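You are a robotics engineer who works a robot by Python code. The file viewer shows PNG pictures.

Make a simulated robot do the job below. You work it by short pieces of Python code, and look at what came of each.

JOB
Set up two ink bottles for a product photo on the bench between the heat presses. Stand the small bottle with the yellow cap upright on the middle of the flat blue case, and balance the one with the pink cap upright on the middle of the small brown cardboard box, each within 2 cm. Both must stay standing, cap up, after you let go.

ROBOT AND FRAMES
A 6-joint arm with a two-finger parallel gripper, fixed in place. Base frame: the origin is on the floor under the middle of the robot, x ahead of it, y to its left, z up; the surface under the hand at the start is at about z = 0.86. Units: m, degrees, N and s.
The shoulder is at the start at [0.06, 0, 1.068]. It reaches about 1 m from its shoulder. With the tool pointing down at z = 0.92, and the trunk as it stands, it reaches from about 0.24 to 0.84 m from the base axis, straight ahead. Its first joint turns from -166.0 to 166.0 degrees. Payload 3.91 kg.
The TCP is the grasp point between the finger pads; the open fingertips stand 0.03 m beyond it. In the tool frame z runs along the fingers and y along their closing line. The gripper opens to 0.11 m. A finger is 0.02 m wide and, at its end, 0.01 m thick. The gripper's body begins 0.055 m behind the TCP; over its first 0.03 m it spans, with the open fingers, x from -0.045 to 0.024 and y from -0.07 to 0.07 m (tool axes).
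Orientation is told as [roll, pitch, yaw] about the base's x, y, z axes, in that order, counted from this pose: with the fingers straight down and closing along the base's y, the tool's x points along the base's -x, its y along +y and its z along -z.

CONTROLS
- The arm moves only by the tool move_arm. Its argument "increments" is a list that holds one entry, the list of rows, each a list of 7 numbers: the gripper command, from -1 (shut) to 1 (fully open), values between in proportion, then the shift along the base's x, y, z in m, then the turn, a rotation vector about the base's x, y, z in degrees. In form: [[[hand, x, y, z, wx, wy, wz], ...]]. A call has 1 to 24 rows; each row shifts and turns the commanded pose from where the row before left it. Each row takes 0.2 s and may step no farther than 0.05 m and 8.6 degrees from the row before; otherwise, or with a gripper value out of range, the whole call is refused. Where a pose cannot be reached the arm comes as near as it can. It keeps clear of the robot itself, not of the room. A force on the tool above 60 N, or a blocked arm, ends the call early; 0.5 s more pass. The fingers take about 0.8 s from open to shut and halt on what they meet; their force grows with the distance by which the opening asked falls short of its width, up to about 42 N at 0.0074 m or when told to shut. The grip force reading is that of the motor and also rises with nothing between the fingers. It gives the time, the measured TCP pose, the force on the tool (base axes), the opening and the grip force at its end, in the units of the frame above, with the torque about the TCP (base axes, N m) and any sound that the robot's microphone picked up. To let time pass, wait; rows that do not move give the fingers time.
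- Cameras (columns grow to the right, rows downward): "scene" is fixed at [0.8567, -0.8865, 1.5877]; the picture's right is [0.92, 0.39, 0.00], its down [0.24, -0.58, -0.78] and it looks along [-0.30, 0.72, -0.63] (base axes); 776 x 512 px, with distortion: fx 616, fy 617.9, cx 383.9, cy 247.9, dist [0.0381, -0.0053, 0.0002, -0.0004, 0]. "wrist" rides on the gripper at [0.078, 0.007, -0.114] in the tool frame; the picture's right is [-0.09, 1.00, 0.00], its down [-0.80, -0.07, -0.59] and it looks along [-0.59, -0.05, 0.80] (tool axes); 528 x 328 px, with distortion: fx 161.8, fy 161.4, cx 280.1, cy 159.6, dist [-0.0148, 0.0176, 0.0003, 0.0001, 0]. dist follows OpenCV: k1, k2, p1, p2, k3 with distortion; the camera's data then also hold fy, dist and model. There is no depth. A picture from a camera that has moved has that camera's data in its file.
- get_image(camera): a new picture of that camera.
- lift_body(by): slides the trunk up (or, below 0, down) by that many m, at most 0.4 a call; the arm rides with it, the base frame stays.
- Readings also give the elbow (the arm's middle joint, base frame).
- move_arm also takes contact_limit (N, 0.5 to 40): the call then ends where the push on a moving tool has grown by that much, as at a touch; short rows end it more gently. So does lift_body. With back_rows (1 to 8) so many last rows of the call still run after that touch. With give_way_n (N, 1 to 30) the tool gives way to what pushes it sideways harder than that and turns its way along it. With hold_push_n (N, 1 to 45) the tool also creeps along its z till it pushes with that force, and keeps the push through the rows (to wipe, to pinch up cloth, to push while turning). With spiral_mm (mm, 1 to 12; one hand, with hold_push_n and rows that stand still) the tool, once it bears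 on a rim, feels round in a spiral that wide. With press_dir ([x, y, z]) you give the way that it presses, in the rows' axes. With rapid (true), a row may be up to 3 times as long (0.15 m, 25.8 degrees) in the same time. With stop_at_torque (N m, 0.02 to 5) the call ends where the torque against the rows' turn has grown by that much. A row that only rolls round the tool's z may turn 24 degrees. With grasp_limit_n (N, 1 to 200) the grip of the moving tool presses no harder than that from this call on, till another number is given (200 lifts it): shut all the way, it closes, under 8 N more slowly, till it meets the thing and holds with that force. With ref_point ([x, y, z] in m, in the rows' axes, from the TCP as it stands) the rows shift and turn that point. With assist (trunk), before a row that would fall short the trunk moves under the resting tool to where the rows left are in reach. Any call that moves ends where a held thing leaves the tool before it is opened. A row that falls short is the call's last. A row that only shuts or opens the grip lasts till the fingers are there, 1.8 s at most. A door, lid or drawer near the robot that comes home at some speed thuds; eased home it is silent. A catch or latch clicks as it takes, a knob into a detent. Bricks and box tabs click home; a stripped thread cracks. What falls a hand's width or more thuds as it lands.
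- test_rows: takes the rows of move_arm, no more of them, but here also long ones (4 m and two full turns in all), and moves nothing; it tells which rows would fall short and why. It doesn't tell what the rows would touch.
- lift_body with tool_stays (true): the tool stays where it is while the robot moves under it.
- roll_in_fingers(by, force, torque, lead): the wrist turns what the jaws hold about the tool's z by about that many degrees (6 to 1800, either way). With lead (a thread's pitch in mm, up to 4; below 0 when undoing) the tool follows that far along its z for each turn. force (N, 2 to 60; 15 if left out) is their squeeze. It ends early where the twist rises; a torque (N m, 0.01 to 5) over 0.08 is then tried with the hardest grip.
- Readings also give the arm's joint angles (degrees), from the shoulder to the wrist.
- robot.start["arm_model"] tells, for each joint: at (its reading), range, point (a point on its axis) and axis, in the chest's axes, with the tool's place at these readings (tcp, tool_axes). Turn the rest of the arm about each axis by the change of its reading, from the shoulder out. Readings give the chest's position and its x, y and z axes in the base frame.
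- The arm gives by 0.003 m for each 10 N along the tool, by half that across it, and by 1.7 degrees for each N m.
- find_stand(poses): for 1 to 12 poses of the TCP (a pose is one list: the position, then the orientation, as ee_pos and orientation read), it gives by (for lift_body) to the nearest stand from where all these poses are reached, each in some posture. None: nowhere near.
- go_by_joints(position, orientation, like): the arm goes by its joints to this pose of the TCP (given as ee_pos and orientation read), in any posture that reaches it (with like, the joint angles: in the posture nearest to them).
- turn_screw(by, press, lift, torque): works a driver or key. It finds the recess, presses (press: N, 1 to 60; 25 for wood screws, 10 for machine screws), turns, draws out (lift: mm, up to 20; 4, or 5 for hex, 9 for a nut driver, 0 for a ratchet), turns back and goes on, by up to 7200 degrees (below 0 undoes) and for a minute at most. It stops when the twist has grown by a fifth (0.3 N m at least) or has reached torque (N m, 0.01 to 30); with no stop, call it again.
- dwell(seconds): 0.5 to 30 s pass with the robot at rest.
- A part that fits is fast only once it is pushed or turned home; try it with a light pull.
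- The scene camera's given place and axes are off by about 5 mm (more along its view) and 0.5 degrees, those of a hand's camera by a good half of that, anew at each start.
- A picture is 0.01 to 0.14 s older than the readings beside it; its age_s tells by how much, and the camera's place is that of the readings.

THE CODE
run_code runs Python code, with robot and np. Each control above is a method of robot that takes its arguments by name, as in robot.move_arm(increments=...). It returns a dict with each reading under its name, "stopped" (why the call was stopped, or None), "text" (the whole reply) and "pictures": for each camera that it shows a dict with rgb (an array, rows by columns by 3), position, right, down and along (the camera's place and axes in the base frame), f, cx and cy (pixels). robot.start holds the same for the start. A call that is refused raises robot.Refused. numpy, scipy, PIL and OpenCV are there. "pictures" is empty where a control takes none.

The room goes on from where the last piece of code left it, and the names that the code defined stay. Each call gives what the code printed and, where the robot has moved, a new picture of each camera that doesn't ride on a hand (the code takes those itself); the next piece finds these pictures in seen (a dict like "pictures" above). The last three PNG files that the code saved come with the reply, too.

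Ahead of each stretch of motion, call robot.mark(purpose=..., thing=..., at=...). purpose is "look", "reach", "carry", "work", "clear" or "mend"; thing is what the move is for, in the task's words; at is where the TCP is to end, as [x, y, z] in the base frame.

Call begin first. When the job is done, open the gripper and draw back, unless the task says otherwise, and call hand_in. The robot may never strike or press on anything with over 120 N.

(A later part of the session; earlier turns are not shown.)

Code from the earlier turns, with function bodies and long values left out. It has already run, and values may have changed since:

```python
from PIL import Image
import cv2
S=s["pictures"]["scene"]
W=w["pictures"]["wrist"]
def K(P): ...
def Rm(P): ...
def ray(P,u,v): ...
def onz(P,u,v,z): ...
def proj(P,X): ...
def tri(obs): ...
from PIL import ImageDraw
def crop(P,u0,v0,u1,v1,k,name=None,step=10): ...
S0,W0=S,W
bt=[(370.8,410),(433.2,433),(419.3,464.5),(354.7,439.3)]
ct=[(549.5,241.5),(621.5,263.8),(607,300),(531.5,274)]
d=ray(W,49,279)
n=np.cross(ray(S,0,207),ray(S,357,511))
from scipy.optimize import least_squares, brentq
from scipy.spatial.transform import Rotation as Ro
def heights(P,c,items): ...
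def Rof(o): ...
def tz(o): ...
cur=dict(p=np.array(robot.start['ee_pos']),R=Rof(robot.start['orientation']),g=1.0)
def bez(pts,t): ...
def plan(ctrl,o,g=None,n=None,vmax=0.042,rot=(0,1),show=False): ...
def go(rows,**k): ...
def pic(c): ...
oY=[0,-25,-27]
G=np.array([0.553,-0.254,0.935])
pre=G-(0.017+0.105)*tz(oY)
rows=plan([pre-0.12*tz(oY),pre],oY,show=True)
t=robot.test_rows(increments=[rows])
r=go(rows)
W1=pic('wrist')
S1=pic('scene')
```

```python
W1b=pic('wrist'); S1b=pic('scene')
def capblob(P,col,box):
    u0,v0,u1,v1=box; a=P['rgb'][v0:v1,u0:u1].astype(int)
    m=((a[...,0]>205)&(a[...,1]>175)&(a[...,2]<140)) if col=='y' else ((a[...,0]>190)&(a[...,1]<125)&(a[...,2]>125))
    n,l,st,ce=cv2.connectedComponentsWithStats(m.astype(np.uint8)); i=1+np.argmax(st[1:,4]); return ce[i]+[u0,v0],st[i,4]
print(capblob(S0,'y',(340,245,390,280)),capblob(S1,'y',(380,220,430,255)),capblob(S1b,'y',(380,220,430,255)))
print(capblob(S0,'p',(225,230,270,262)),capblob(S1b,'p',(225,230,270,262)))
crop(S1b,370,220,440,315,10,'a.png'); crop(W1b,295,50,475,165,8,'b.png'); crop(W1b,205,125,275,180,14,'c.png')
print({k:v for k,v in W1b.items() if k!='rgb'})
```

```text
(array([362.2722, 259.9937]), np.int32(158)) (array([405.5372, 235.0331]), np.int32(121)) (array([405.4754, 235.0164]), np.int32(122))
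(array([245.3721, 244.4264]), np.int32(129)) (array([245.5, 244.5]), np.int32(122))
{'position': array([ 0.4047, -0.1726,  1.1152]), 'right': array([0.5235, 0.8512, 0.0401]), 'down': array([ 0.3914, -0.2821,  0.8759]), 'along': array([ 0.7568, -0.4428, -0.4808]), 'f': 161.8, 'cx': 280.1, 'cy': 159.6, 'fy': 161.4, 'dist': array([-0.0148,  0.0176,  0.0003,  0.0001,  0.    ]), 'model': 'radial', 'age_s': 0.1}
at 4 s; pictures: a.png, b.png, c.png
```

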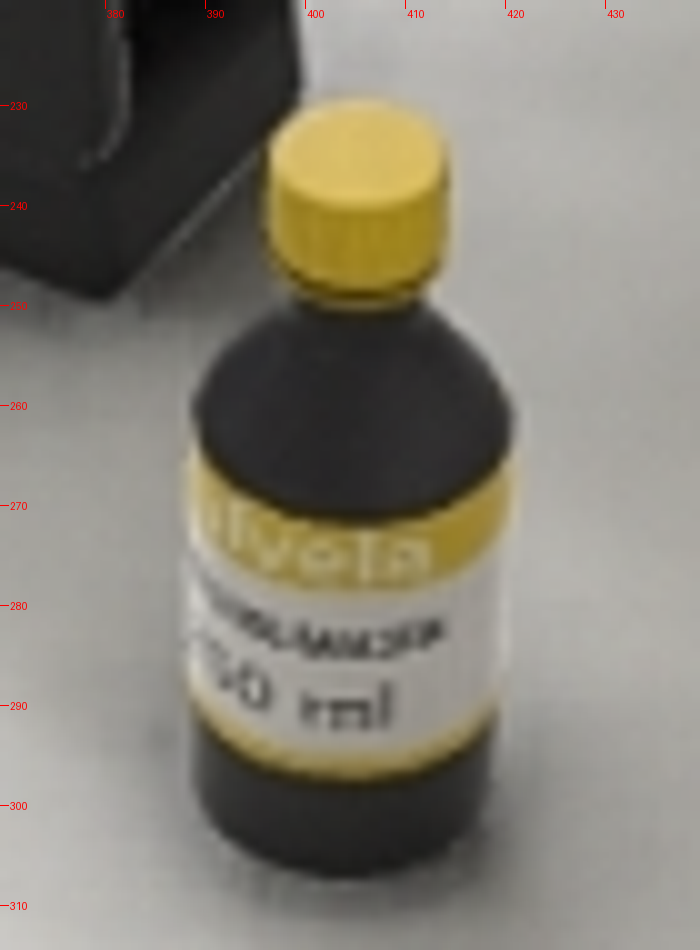

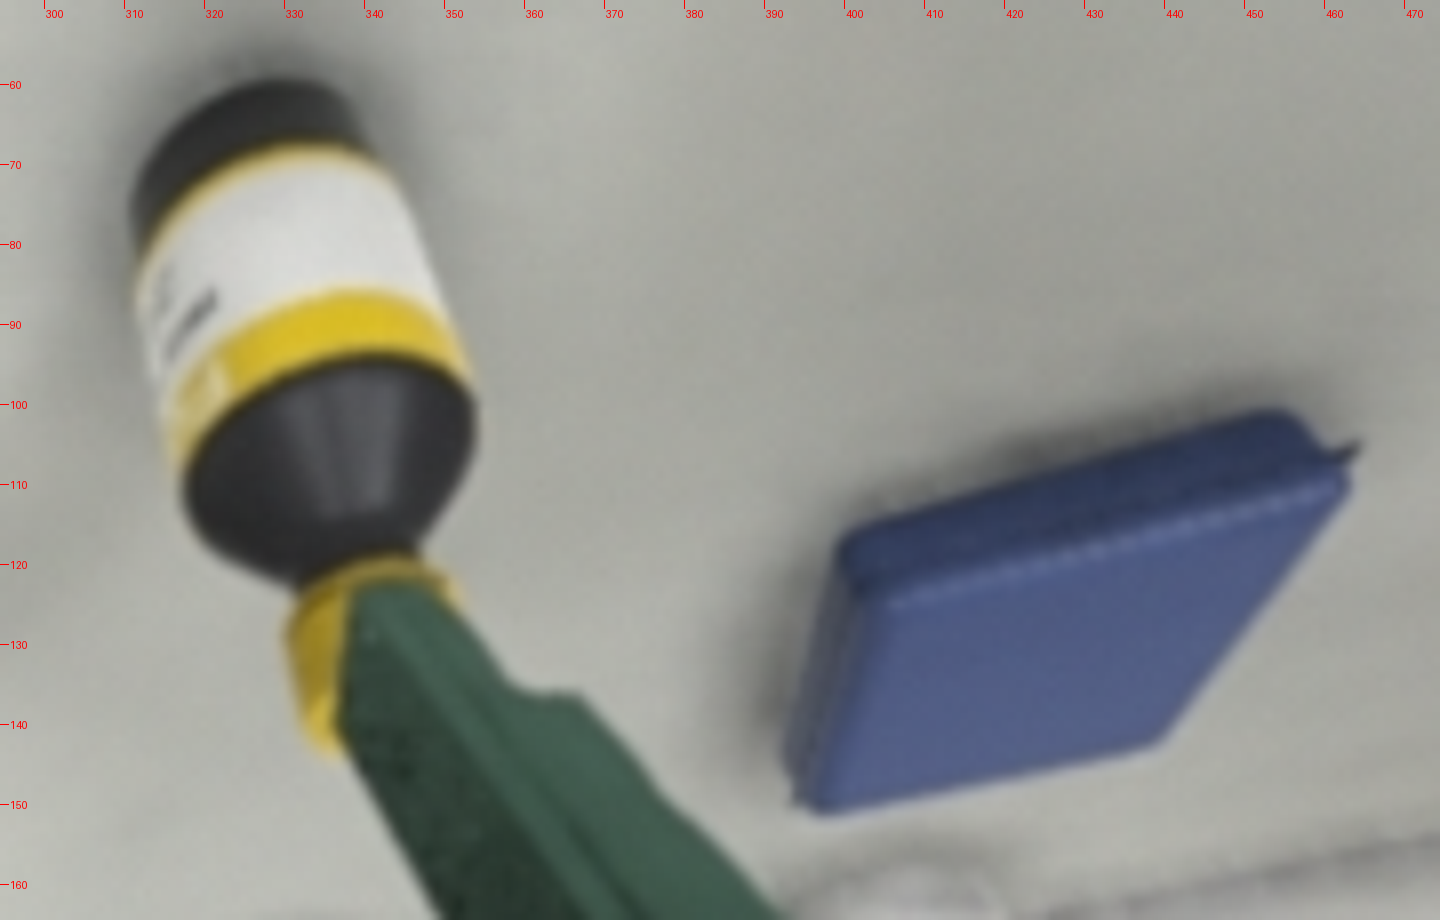

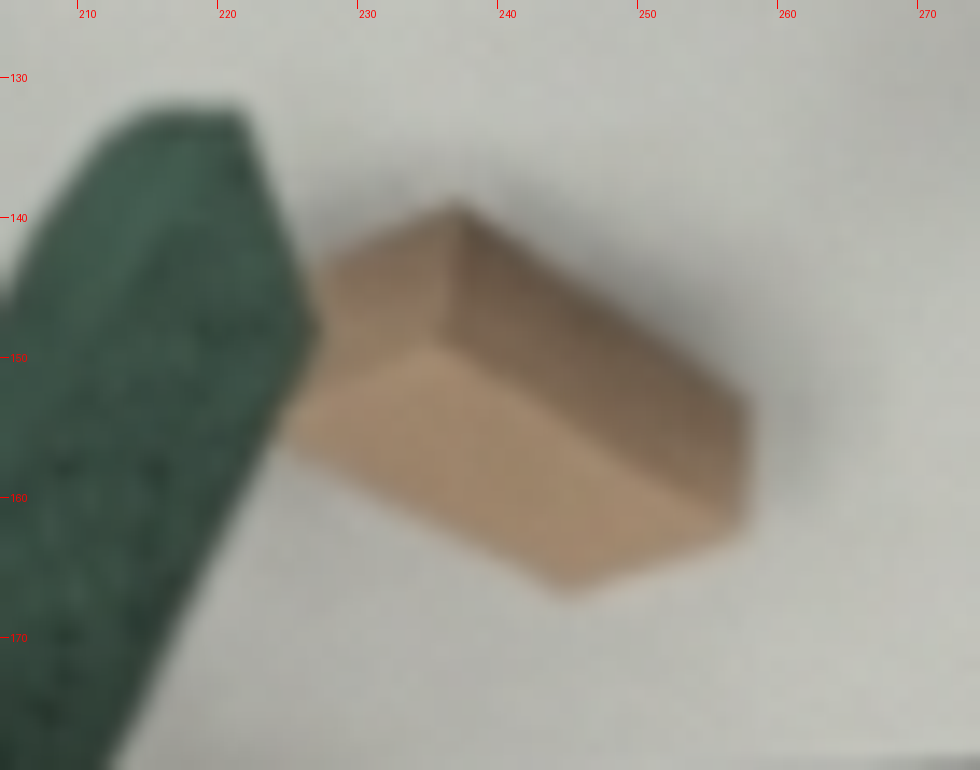

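```python
def adj(P,d):
    Q=dict(P); R=Rm(P); U,_,Vt=np.linalg.svd(R); R=U@Vt
    Q['position']=P['position']+R.T@d[:3]
    R2=Ro.from_rotvec(d[3:6]).as_matrix()@R
    Q['right'],Q['down'],Q['along']=R2; return Q
def rect(c,l,w,a,z,sx,sy):
    return np.array([c[0]+np.cos(a)*sx*l/2-np.sin(a)*sy*w/2,c[1]+np.sin(a)*sx*l/2+np.cos(a)*sy*w/2,z])
def circres(P,c,z,r,pts):
    out=[]
    for p in pts:
        X=onz(P,*p,z); v=X[:2]-c; a=np.arctan2(v[1],v[0])
        q=proj(P,[[c[0]+r*np.cos(b),c[1]+r*np.sin(b),z] for b in (a,a+.01)]); t=q[1]-q[0]; t/=np.linalg.norm(t); e=np.array(p)-q[0]
        out.append(t[0]*e[1]-t[1]*e[0])
    return out
init=dict(zt=.865,H=.132,px=.375,py=-.29,y0x=.553,y0y=-.254,yx=.6,yy=-.17,bx=.685,by=-.448,bl=.09,bw=.05,ba=0,bh=.033,cx=.85,cy=-.01,cl=.13,cw=.1,ca=-.1,ch=.018,r=.026,h1=.077,h0=.022,rb=.025)
names=list(init)
def res(x,extra=None):
    v=dict(zip(names,x[12:])); s=adj(S0,x[:6]); w0=adj(W0,x[6:12]); w1=adj(W1b,x[6:12]); o=[]
    zt=v['zt']
    def pt(P,X,uv,sg=.5): o.extend((proj(P,X)[0]-uv)/sg)
    pk=[v['px'],v['py'],zt+v['H']]; y0=[v['y0x'],v['y0y'],zt+v['H']]; yc=np.array([v['yx'],v['yy']])
    pt(s,pk,(245.4,244.3));pt(w0,pk,(48.8,77),.8);pt(s,y0,(362.3,259.7));pt(w0,y0,(139.8,160.6));pt(s,[*yc,zt+v['H']],(405.4,234.9))
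    B=lambda sx,sy,top=1:rect((v['bx'],v['by']),v['bl'],v['bw'],v['ba'],zt+top*v['bh'],sx,sy)
    for sg,a,b,c in zip([(-1,1),(1,1),(1,-1),(-1,-1)],bt,[(128,167),(142.5,186.5),(130,187),(113,168)],[(235.7,148.8),(258,162.8),(245,167.5),None]):
        pt(s,B(*sg),a);pt(w0,B(*sg),b)
        if c: pt(w1,B(*sg),c)
    pt(s,B(-1,-1,0),(356,454.3));pt(s,B(1,-1,0),(418.7,479.5));pt(w1,B(-1,1,0),(237.2,138.5));pt(w1,B(1,1,0),(258.3,153));pt(w0,B(1,1,0),(149.2,180))
    C=lambda sx,sy:rect((v['cx'],v['cy']),v['cl'],v['cw'],v['ca'],zt+v['ch'],sx,sy)
    pt(s,C(-1,-1),(529.2,277.4));pt(s,C(1,-1),(608.3,304.4));pt(s,C(1,1),(622.7,267.6));pt(w1,C(-1,1),(465.2,104.6),.8);pt(w1,C(1,-1),(393.2,150.3),.8)
    for P,z,r,pts in [(w1,v['h1'],v['r'],[(317.5,110),(320,103.5),(325,99),(330,96),(335,94.2),(341,93.3),(347,94.2),(351,96.3)]),(s,v['h1'],v['r'],[(389,263.5),(395,269.3),(404.5,271.8),(413,270.2),(419,266)]),(w1,v['h0'],v['r'],[(312.5,80),(320,71.5),(326,68.5),(333,67.3),(339,68.5)]),(s,v['h0'],v['r'],[(390,291.5),(396,295.8),(404,297.4),(412,295.7),(418,291)]),(w1,.001,v['rb'],[(312,70),(320,62),(329,59.3),(335,60.5)]),(s,.001,v['rb'],[(390.5,301),(396,305.3),(404,307.2),(412,305.5),(417,301.5)])]:
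        o.extend(np.array(circres(P,yc,zt+z,r,pts))/.6)
    if extra: extra(x,v,o,pt,B,C)
    o.extend(x[:3]/[.004,.004,.007]);o.extend(x[3:6]/np.radians(.4));o.extend(x[6:9]/.0025);o.extend(x[9:12]/np.radians(.3))
    return np.array(o)
def fit(extra=None):
    f=least_squares(res,np.r_[np.zeros(12),[init[n] for n in names]],x_scale=.01,kwargs=dict(extra=extra),diff_step=None)
    sd=np.sqrt(np.diag(np.linalg.inv(f.jac.T@f.jac)))
    print('rms',np.sqrt(np.mean(f.fun**2)),'max',np.abs(f.fun).max(),f.x[:12])
    print({n:(round(float(a),4),round(float(b),4)) for n,a,b in zip(names,f.x[12:],sd[12:])}); return f
f=fit(); V=dict(zip(names,f.x[12:]))
# finger check
Rt=Rof(r['orientation']); ee=np.array(r['ee_pos'])
for P in (W1b,adj(W1b,f.x[6:12]),S1b,adj(S1b,f.x[:6])):
    print(proj(P,[ee+Rt.apply([a,b,-.03]) for b in(-.055,.055) for a in (-.01,.01)]).round(1).tolist())
crop(S1b,280,160,400,260,10,'a.png')
```

```text
rms 0.4071044638008535 max 1.562623836515229 [-0.003   0.0027  0.003   0.0085  0.0024 -0.0023  0.0015  0.0002 -0.0006
 -0.0018 -0.0002  0.003 ]
{'zt': (0.8629, 0.0029), 'H': (0.1336, 0.0014), 'px': (0.376, 0.0019), 'py': (-0.3002, 0.0026), 'y0x': (0.5538, 0.0022), 'y0y': (-0.2646, 0.0024), 'yx': (0.5907, 0.0024), 'yy': (-0.1856, 0.0022), 'bx': (0.6845, 0.0027), 'by': (-0.4588, 0.0029), 'bl': (0.0881, 0.0007), 'bw': (0.0484, 0.0007), 'ba': (-0.0151, 0.0064), 'bh': (0.0332, 0.0009), 'cx': (0.8466, 0.0037), 'cy': (-0.0355, 0.0033), 'cl': (0.1311, 0.0014), 'cw': (0.1017, 0.0015), 'ca': (-0.1098, 0.0085), 'ch': (0.0213, 0.0016), 'r': (0.0254, 0.0006), 'h1': (0.081, 0.0013), 'h0': (0.0248, 0.0014), 'rb': (0.0237, 0.0007)}
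[[224.9, 131.8], [230.3, 148.7], [337.9, 122.7], [335.5, 140.9]]
[[223.6, 131.8], [229.0, 148.7], [336.1, 123.1], [333.8, 141.3]]
[[311.7, 254.0], [318.5, 255.6], [369.7, 224.8], [377.1, 225.8]]
[[315.0, 247.1], [321.9, 248.6], [373.0, 217.8], [380.4, 218.7]]
at 4 s; pictures: a.png
```

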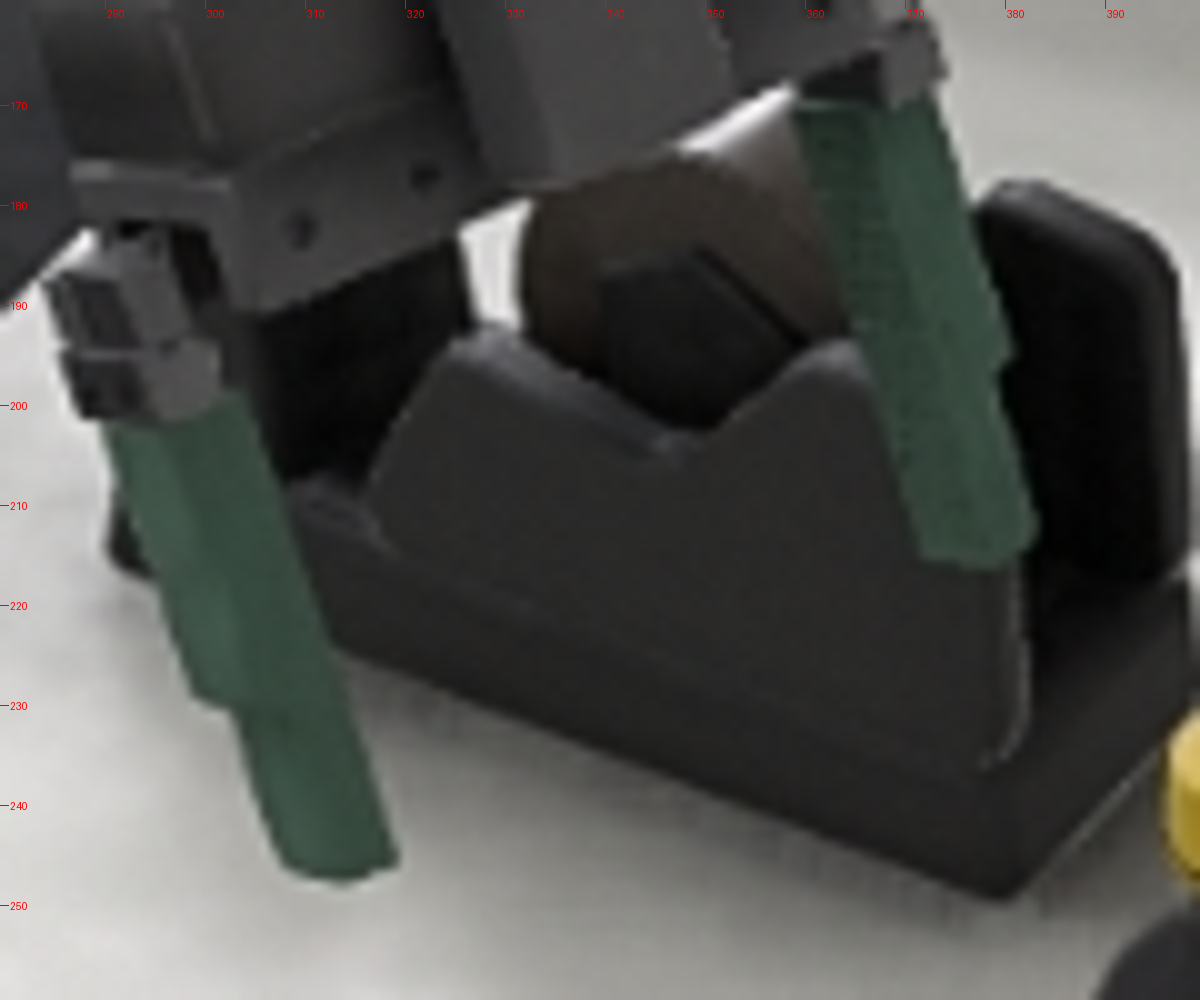

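```python
r1=r
oY=[0,-25,-17]
G=np.array([V['yx'],V['yy'],V['zt']+0.071]); pre=G-0.108*tz(oY)
rows=plan([pre-0.02*tz(oY),pre],oY,show=True,vmax=0.025)
robot.mark(purpose="reach",thing="bottle with the yellow cap",at=list(map(float,G-0.017*tz(oY))))
r2=go(rows)
W2=pic('wrist'); S2=pic('scene')
def overlay(P,d,box,k,curves,name):
    im=crop(P,*box,k); dr=ImageDraw.Draw(im); Q=adj(P,d)
    for c in curves:
        q=(proj(Q,c)-box[:2]+.5)*k; dr.line([tuple(a) for a in q],fill='cyan')
    im.save(name)
def bottle(x,y,z):
    a=np.linspace(0,2*np.pi,40)
    return [np.c_[x+r*np.cos(a),y+r*np.sin(a),0*a+z+h] for r,h in [(V['rb'],0.001),(V['r'],V['h0']),(V['r'],V['h1']),(.014,V['H'])]]
overlay(W2,f.x[6:12],(200,40,370,190),7,bottle(V['yx'],V['yy'],V['zt']),'w.png')
overlay(S2,f.x[:6],(330,150,460,320),6,bottle(V['yx'],V['yy'],V['zt']),'a.png')
```

```text
[[ 0.5071 -0.2306  1.0456]
 [ 0.5095 -0.2259  1.0459]
 [ 0.5156 -0.2147  1.0463]
 [ 0.5257 -0.197   1.0459]
 [ 0.5368 -0.1804  1.0427]
 [ 0.5445 -0.1727  1.0362]
 [ 0.5471 -0.1722  1.0317]]
clock: 5.8
ee_pos: [0.5478, -0.1725, 1.0322]
orientation: [0.1, -25.0, -17.1]
contact_force: [-1.3, -0.7, 0.0]
wrist_torque: [0.04, -0.01, 0.0]
width: 0.1101
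grasp_force: 0.1
joint angles: [11.4, 28.7, 0.0, 97.9, -4.9, 28.6, 9.4]
elbow: [0.2192, -0.0323, 1.4687]
joints allow a turn about the tool's z of: [160.0, -180.0]
trunk travel left (down, up): [-0.483, 0.057]
chest position: [0.0009, -0.0002, 1.0681]
chest axes: [[1.0, 0.0, -0.0009], [0.0, 1.0, 0.0004], [0.0009, -0.0004, 1.0]]
at 6 s; pictures: scene, w.png, a.png
```

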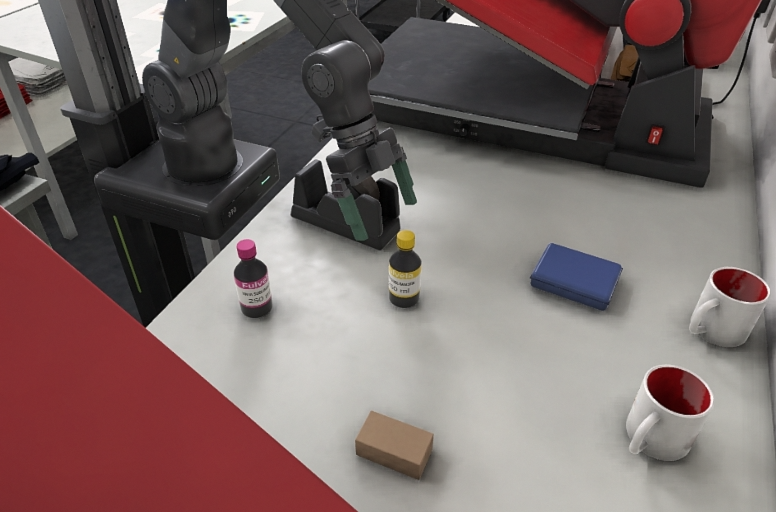

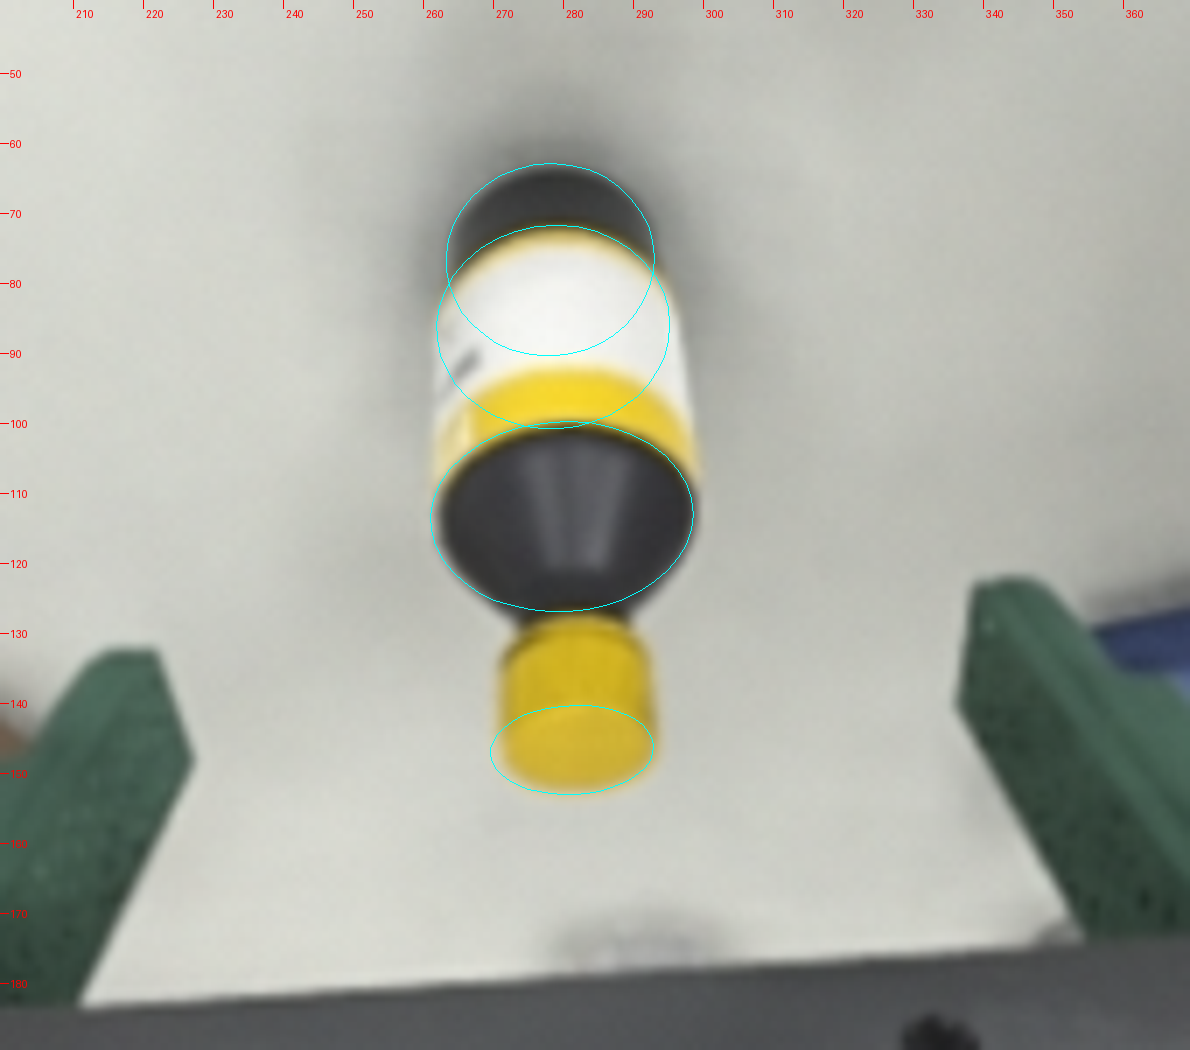

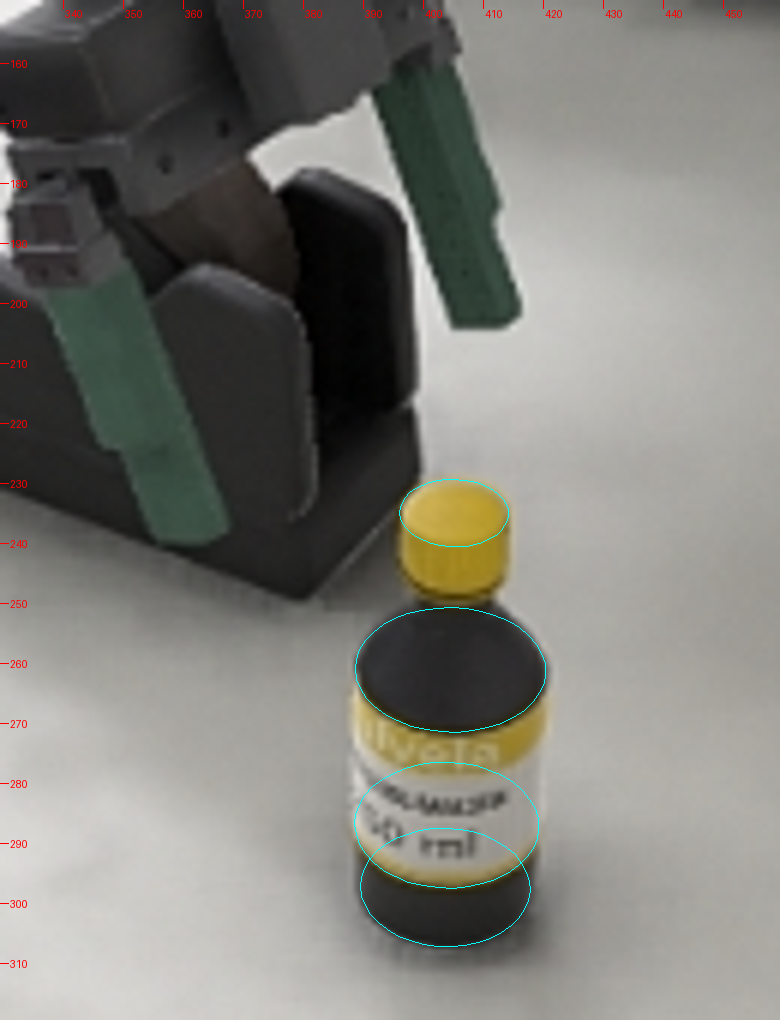

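```python
gp=G-0.016*tz(oY)
rows=plan([gp],oY,g=0.5,vmax=0.022)
r3=go(rows)
W3=pic('wrist'); S3=pic('scene')
def check(P,d,x,y,z,col):
    Q=adj(P,d); dv=Q['position'][:2]-[x,y]; dv/=np.linalg.norm(dv)
    out=[]
    for h in (0.012,0.074,0.09):
        u,v=proj(Q,[x+.025*dv[0],y+.025*dv[1],z+h])[0].round().astype(int); out.append(P['rgb'][v,u].astype(int))
    print(out); return out[0].max()<110 and out[1][0]-out[1][2 if col=='y' else 1]>40 and out[2].max()<130
ok=check(W3,f.x[6:12],V['yx'],V['yy'],V['zt'],'y') and not r3['stopped']
if ok:
    r4=go([[-1,0,0,0,0,0,0]],grasp_limit_n=22)
W4=pic('wrist'); S4=pic('scene')
overlay(W4,f.x[6:12],(180,40,390,220),6,bottle(V['yx'],V['yy'],V['zt']),'w.png')
overlay(S4,f.x[:6],(330,150,460,320),6,bottle(V['yx'],V['yy'],V['zt']),'a.png')
```

```text
clock: 7.7
ee_pos: [0.5848, -0.1861, 0.9476]
orientation: [0.1, -24.9, -17.1]
contact_force: [-0.7, 0.4, -0.5]
wrist_torque: [0.0, 0.0, 0.0]
width: 0.0829
grasp_force: 0.1
joint angles: [12.0, 41.1, 0.0, 94.9, -6.4, 19.2, 10.6]
elbow: [0.3, -0.05, 1.4235]
joints allow a turn about the tool's z of: [160.0, -180.0]
trunk travel left (down, up): [-0.483, 0.057]
chest position: [0.0012, -0.0003, 1.0681]
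chest axes: [[1.0, 0.0, -0.0012], [0.0, 1.0, 0.0005], [0.0012, -0.0005, 1.0]]
[array([56, 57, 56]), array([248, 216,  44]), array([71, 72, 75])]
clock: 9.8
ee_pos: [0.5848, -0.1858, 0.9481]
orientation: [0.2, -24.8, -17.1]
contact_force: [1.4, 0.1, 1.8]
mean force: [-0.44, 0.06, 0.37]
wrist_torque: [-0.07, -0.01, 0.0]
width: 0.0504
grasp_force: 21.3
joint angles: [12.0, 41.1, 0.0, 94.7, -5.8, 19.5, 10.1]
elbow: [0.3, -0.05, 1.4235]
joints allow a turn about the tool's z of: [160.0, -180.0]
trunk travel left (down, up): [-0.483, 0.057]
chest position: [0.001, -0.0002, 1.0682]
chest axes: [[1.0, 0.0, -0.001], [0.0, 1.0, 0.0004], [0.001, -0.0004, 1.0]]
at 10 s; pictures: scene, w.png, a.png
```

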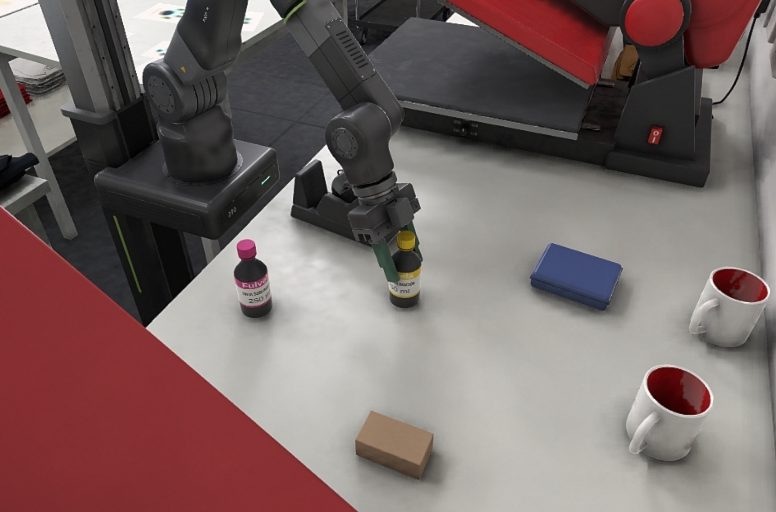

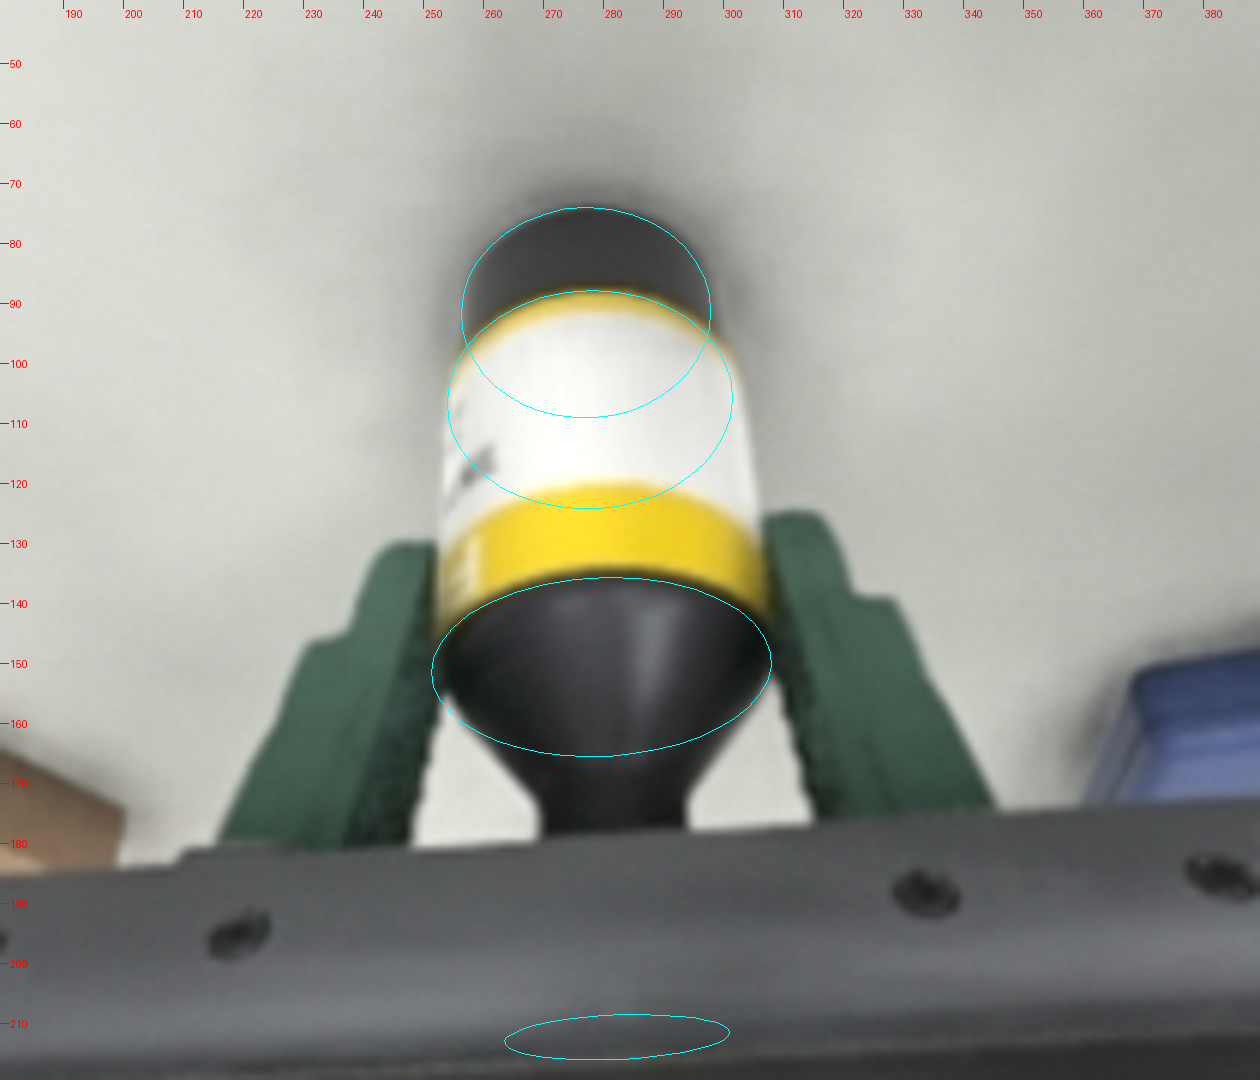

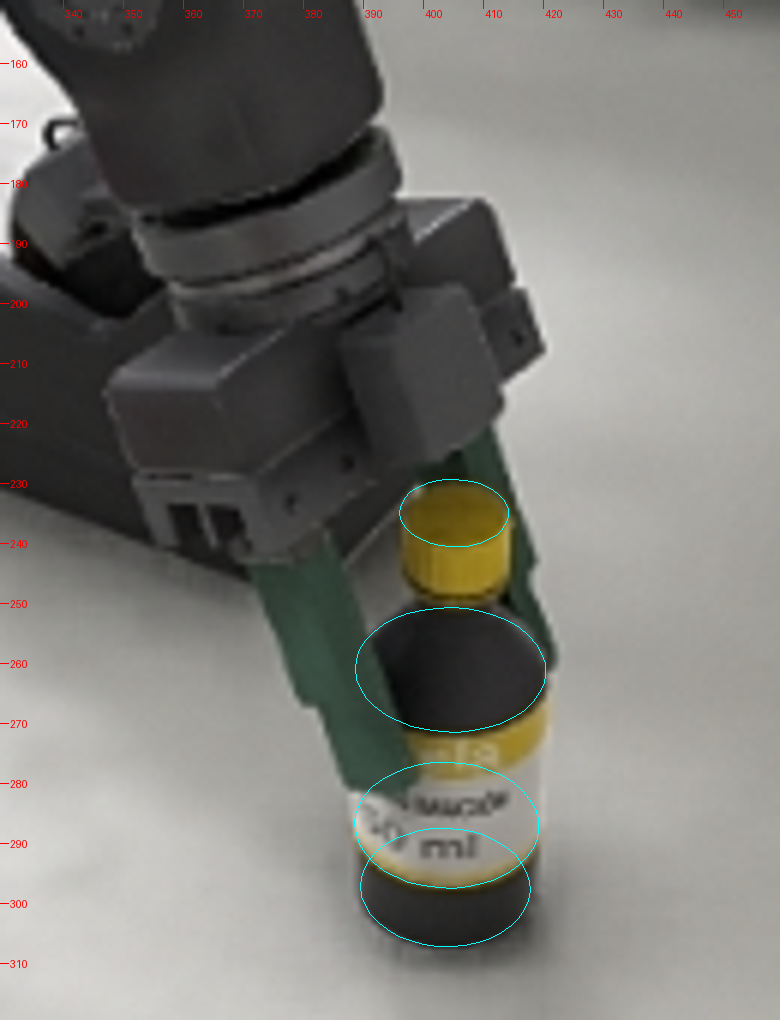

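```python
offY=cur['R'].inv().apply(np.array([V['yx'],V['yy'],V['zt']])-np.array(r4['ee_pos']))
oC=[0,-25,-5]
place=np.array([V['cx'],V['cy'],V['zt']+0.030])-Rof(oC).apply(offY)
hov=place+[0,0,0.016]
rows=plan([cur['p']+[0,0,0.12],hov+[0,0,0.06],hov],oC,g=-1,vmax=0.035,rot=(.15,.9),show=True)
t=robot.test_rows(increments=[rows]); print(t['text'])
if 'every row' in t['text']:
    robot.mark(purpose="carry",thing="bottle with the yellow cap",at=list(map(float,place)))
    r5=go(rows)
    W5=pic('wrist'); S5=pic('scene')
    def held(r,off): return np.array(r['ee_pos'])+Rof(r['orientation']).apply(off)
    def caseC(): return [np.array([rect((V['cx'],V['cy']),V['cl'],V['cw'],V['ca'],V['zt']+V['ch'],*s) for s in [(-1,-1),(1,-1),(1,1),(-1,1),(-1,-1)]])]
    b=held(r5,offY); print(b)
    overlay(W5,f.x[6:12],(180,20,390,200),6,bottle(*b)+caseC(),'w.png')
    overlay(S5,f.x[:6],(510,150,650,320),6,bottle(*b)+caseC(),'a.png')
```

```text
[[ 0.5843 -0.1836  0.9484]
 [ 0.5847 -0.1833  0.9569]
 [ 0.5897 -0.1805  0.9767]
 [ 0.6076 -0.1702  1.002 ]
 [ 0.632  -0.1563  1.0189]
 [ 0.659  -0.1409  1.0296]
 [ 0.687  -0.1249  1.0359]
 [ 0.7154 -0.1086  1.0389]
 [ 0.7439 -0.0923  1.0389]
 [ 0.7724 -0.0761  1.0359]
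 [ 0.8003 -0.0601  1.0293]
 [ 0.8266 -0.0451  1.0168]
 [ 0.8392 -0.0379  1.0023]
 [ 0.8409 -0.0369  0.9941]]
every row is in reach
clock: 12.8
ee_pos: [0.842, -0.0361, 0.9928]
orientation: [0.3, -24.7, -4.9]
contact_force: [0.0, -0.5, -2.7]
wrist_torque: [-0.03, 0.01, -0.03]
width: 0.0504
grasp_force: 20.8
joint angles: [-2.9, 61.7, 0.0, 42.8, -3.8, 50.9, 9.6]
elbow: [0.4159, 0.0149, 1.3152]
joints allow a turn about the tool's z of: [160.0, -180.0]
trunk travel left (down, up): [-0.483, 0.057]
chest position: [0.0037, -0.0005, 1.0681]
chest axes: [[1.0, 0.0, -0.0024], [0.0, 1.0, 0.0], [0.0024, 0.0, 1.0]]
[ 0.8473 -0.0342  0.9075]
at 13 s; pictures: scene, w.png, a.png
```

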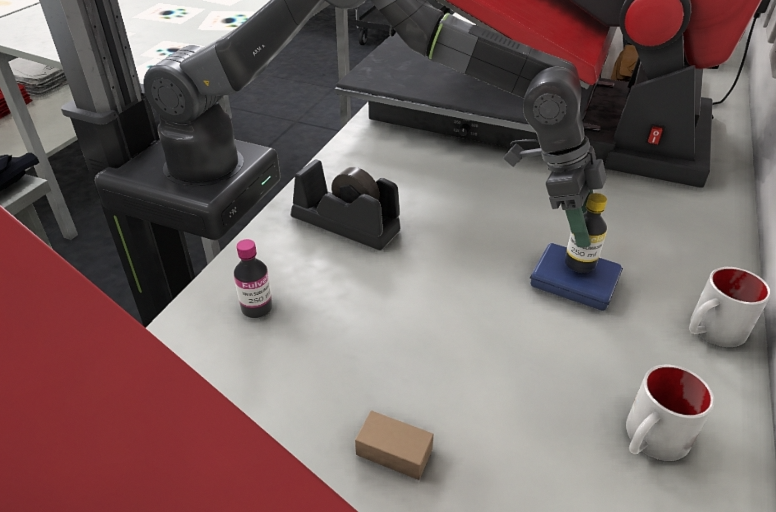

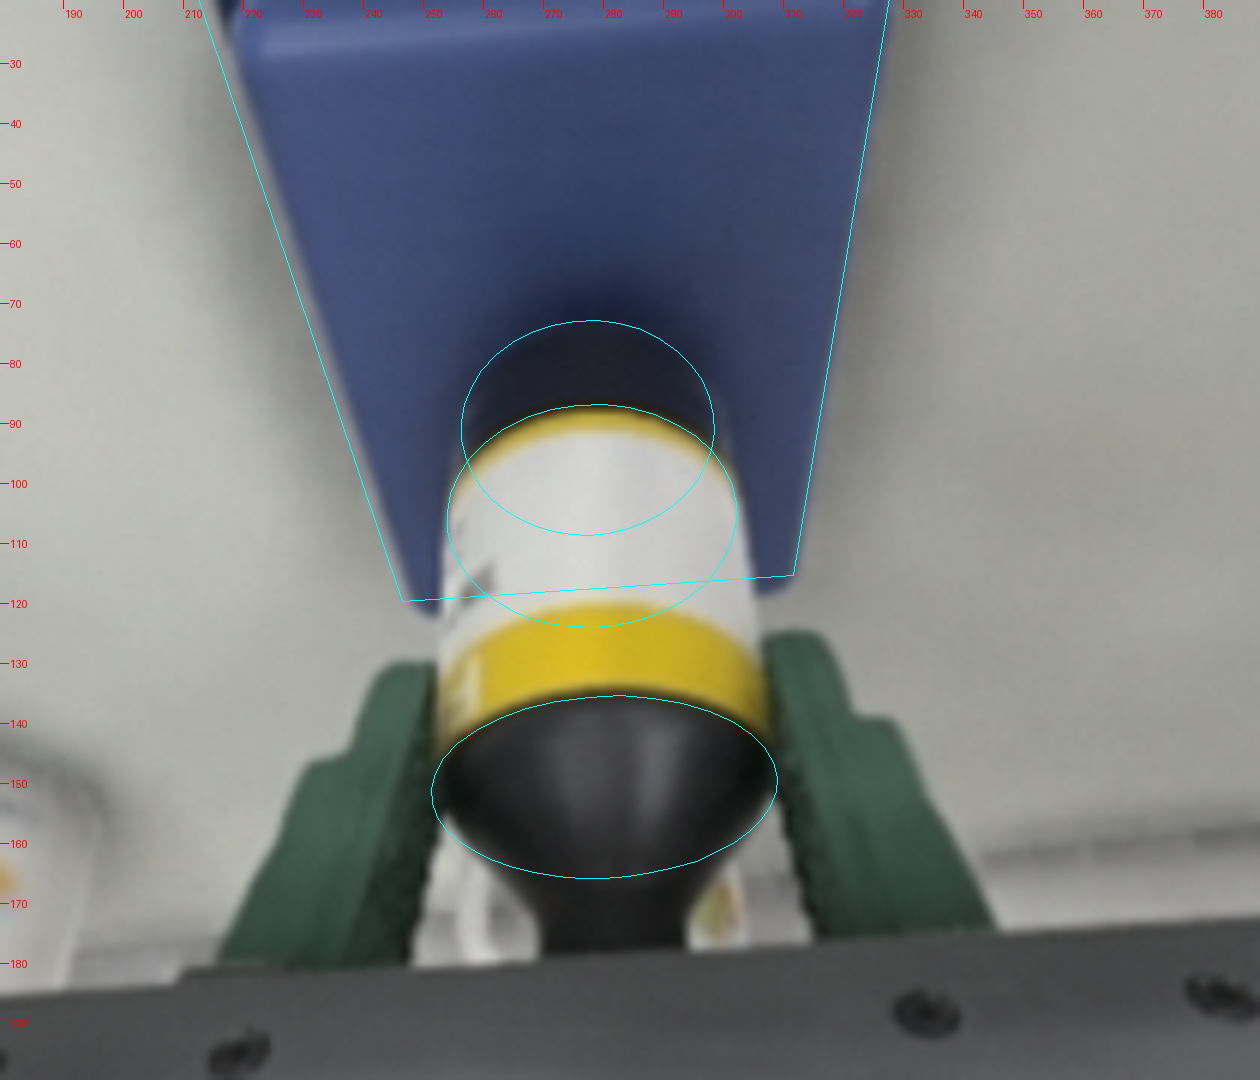

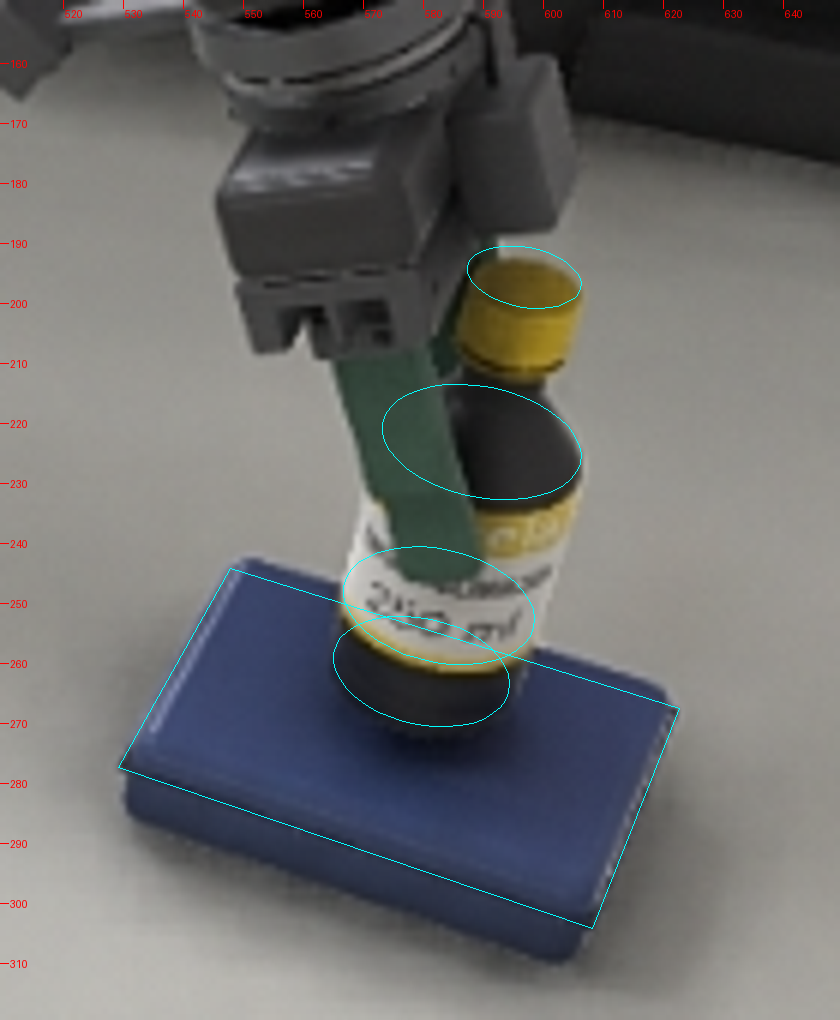

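```python
rows=[[-1,0,0.0005,-0.004,0,0,0]]*2+[[-1,0,0,-0.0015,0,0,0]]*10
r6=go(rows,contact_limit=3)
W6=pic('wrist'); S6=pic('scene'); b=held(r6,offY); print(b)
overlay(S6,f.x[:6],(510,150,650,320),6,bottle(*b)+caseC(),'a.png')
```

```text
clock: 14.5
ee_pos: [0.8405, -0.0367, 0.9839]
orientation: [0.3, -24.7, -4.9]
contact_force: [-0.2, 0.1, -2.3]
wrist_torque: [0.01, 0.06, -0.02]
width: 0.0504
grasp_force: 21.2
joint angles: [-2.9, 62.1, 0.0, 43.4, -3.9, 49.9, 9.6]
elbow: [0.4146, 0.0192, 1.3133]
joints allow a turn about the tool's z of: [160.0, -180.0]
trunk travel left (down, up): [-0.483, 0.057]
chest position: [0.0036, -0.0005, 1.0681]
chest axes: [[1.0, 0.0, -0.0023], [0.0, 1.0, 0.0], [0.0023, 0.0, 1.0]]
stopped in row 6: the force on the tool changed by as much as was asked; the commanded pose now lies on the row's line, as far along as the tool got
[ 0.8458 -0.0348  0.8986]
at 14 s; pictures: scene, a.png
```

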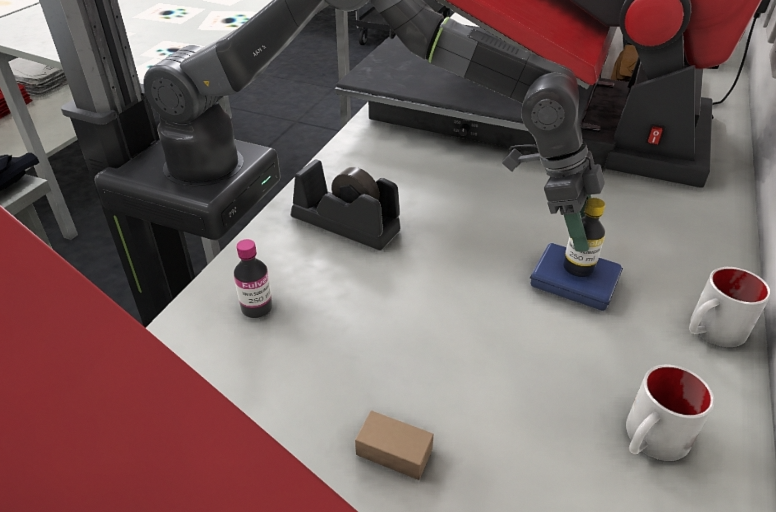

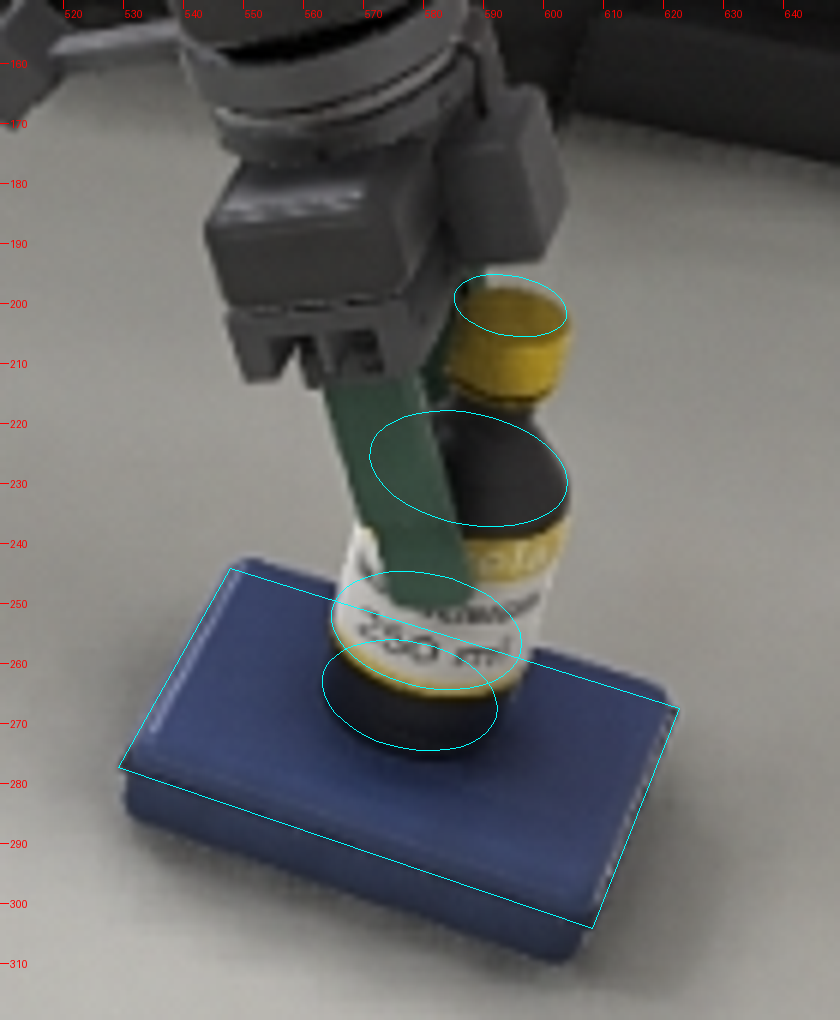

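```python
r7=go([[-1,0,0,-0.001,0,0,0]]+[[-1,0,0,0,0,0,0]]*3)
```

```text
clock: 15.3
ee_pos: [0.8403, -0.0364, 0.9838]
orientation: [0.1, -24.8, -5.0]
contact_force: [0.4, -1.0, 0.6]
mean force: [0.1, -0.41, -1.05]
wrist_torque: [-0.07, 0.01, 0.0]
width: 0.0504
grasp_force: 21.9
joint angles: [-2.9, 62.1, 0.0, 43.5, -4.1, 49.7, 9.8]
elbow: [0.4146, 0.0192, 1.3133]
joints allow a turn about the tool's z of: [160.0, -180.0]
trunk travel left (down, up): [-0.483, 0.057]
chest position: [0.0034, -0.0005, 1.0681]
chest axes: [[1.0, -0.0001, -0.0022], [0.0001, 1.0, 0.0], [0.0022, 0.0, 1.0]]
at 15 s; pictures: scene
```

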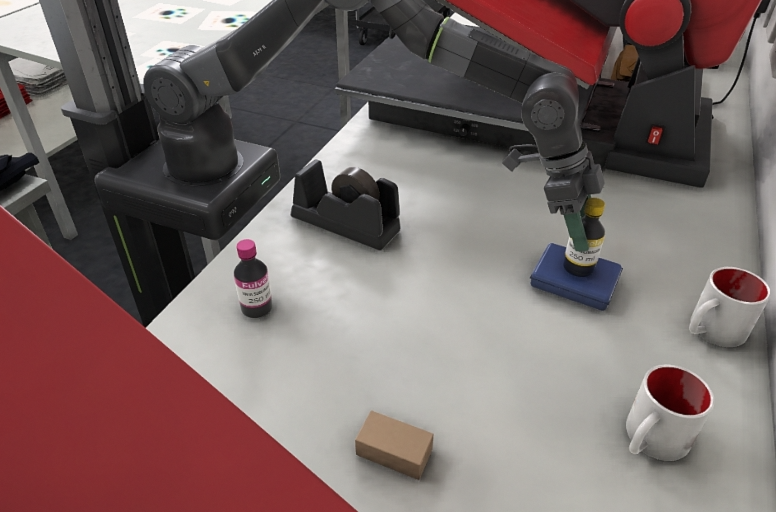

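```python
up=cur['p']-0.085*tz(oC)+[-0.025,0,0]
robot.mark(purpose="clear",thing="bottle with the yellow cap",at=list(map(float,up)))
rows=[[0.6,0,0,0,0,0,0]]+plan([cur['p']-0.05*tz(oC),up],oC,g=0.6,vmax=0.028)
r8=go(rows)
S8=pic('scene'); W8=pic('wrist')
pc=capblob(S8,'p',(150,180,450,450)); print(pc)
oP=[0,-18,-40]
GP=np.array([V['px'],V['py'],V['zt']+0.071]); pre=GP-0.112*tz(oP)
rows=plan([cur['p']+[-0.1,-0.02,0.04],pre-0.07*tz(oP),pre],oP,g=0.8,show=True,rot=(.1,.9))
t=robot.test_rows(increments=[rows+[[0.5,*map(float,0.096*tz(oP)),0,0,0]]]); print(t['text'])
if 'every row' in t['text'] and not r8['stopped'] and np.linalg.norm(pc[0]-[245.4,244.4])<2:
    robot.mark(purpose="reach",thing="bottle with the pink cap",at=list(map(float,GP-0.017*tz(oP))))
    r9=go(rows)
W9=pic('wrist'); S9=pic('scene')
def boxC(): return [np.array([rect((V['bx'],V['by']),V['bl'],V['bw'],V['ba'],V['zt']+V['bh'],*s) for s in [(-1,-1),(1,-1),(1,1),(-1,1),(-1,-1)]])]
overlay(W9,f.x[6:12],(200,40,370,190),7,bottle(V['px'],V['py'],V['zt'])+boxC(),'w.png')
overlay(S9,f.x[:6],(510,150,650,320),6,bottle(V['cx'],V['cy'],0.898)+caseC(),'a.png')
```

```text
clock: 17.7
ee_pos: [0.7812, -0.0329, 1.0611]
orientation: [-0.2, -25.1, -5.1]
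contact_force: [-0.7, -0.5, -0.6]
wrist_torque: [0.0, 0.01, -0.02]
width: 0.0882
grasp_force: 0.0
joint angles: [-3.7, 49.4, 0.0, 55.9, -5.1, 49.8, 11.2]
elbow: [0.3535, 0.0179, 1.3875]
joints allow a turn about the tool's z of: [160.0, -180.0]
trunk travel left (down, up): [-0.483, 0.057]
chest position: [0.002, 0.0, 1.0681]
chest axes: [[1.0, 0.0, -0.0017], [0.0, 1.0, -0.0001], [0.0017, 0.0001, 1.0]]
(array([245.4789, 245.338 ]), np.int32(71))
[[ 0.7797 -0.0336  1.0599]
 [ 0.7701 -0.0359  1.0634]
 [ 0.7467 -0.0435  1.07  ]
 [ 0.7099 -0.0585  1.0773]
 [ 0.6736 -0.0755  1.0825]
 [ 0.6376 -0.0935  1.0861]
 [ 0.6019 -0.1124  1.0885]
 [ 0.5665 -0.1319  1.0899]
 [ 0.5314 -0.1519  1.0902]
 [ 0.4966 -0.1724  1.0894]
 [ 0.4621 -0.1935  1.0873]
 [ 0.4281 -0.215   1.0834]
 [ 0.3949 -0.2372  1.077 ]
 [ 0.3639 -0.2602  1.0652]
 [ 0.3498 -0.2743  1.05  ]
 [ 0.3495 -0.2779  1.0404]]
every row is in reach
clock: 21.9
ee_pos: [0.3514, -0.2764, 1.0416]
orientation: [-0.3, -18.2, -40.1]
contact_force: [-0.4, -0.3, 0.2]
wrist_torque: [-0.03, 0.0, -0.01]
width: 0.0991
grasp_force: 0.1
joint angles: [32.9, 16.7, 0.0, 111.5, -4.3, 33.8, 10.3]
elbow: [0.124, -0.0396, 1.4932]
joints allow a turn about the tool's z of: [160.0, -180.0]
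trunk travel left (down, up): [-0.483, 0.057]
chest position: [-0.0, 0.0007, 1.0672]
chest axes: [[1.0, 0.0, -0.0003], [0.0, 1.0, 0.0006], [0.0003, -0.0006, 1.0]]
at 22 s; pictures: scene, w.png, a.png
```

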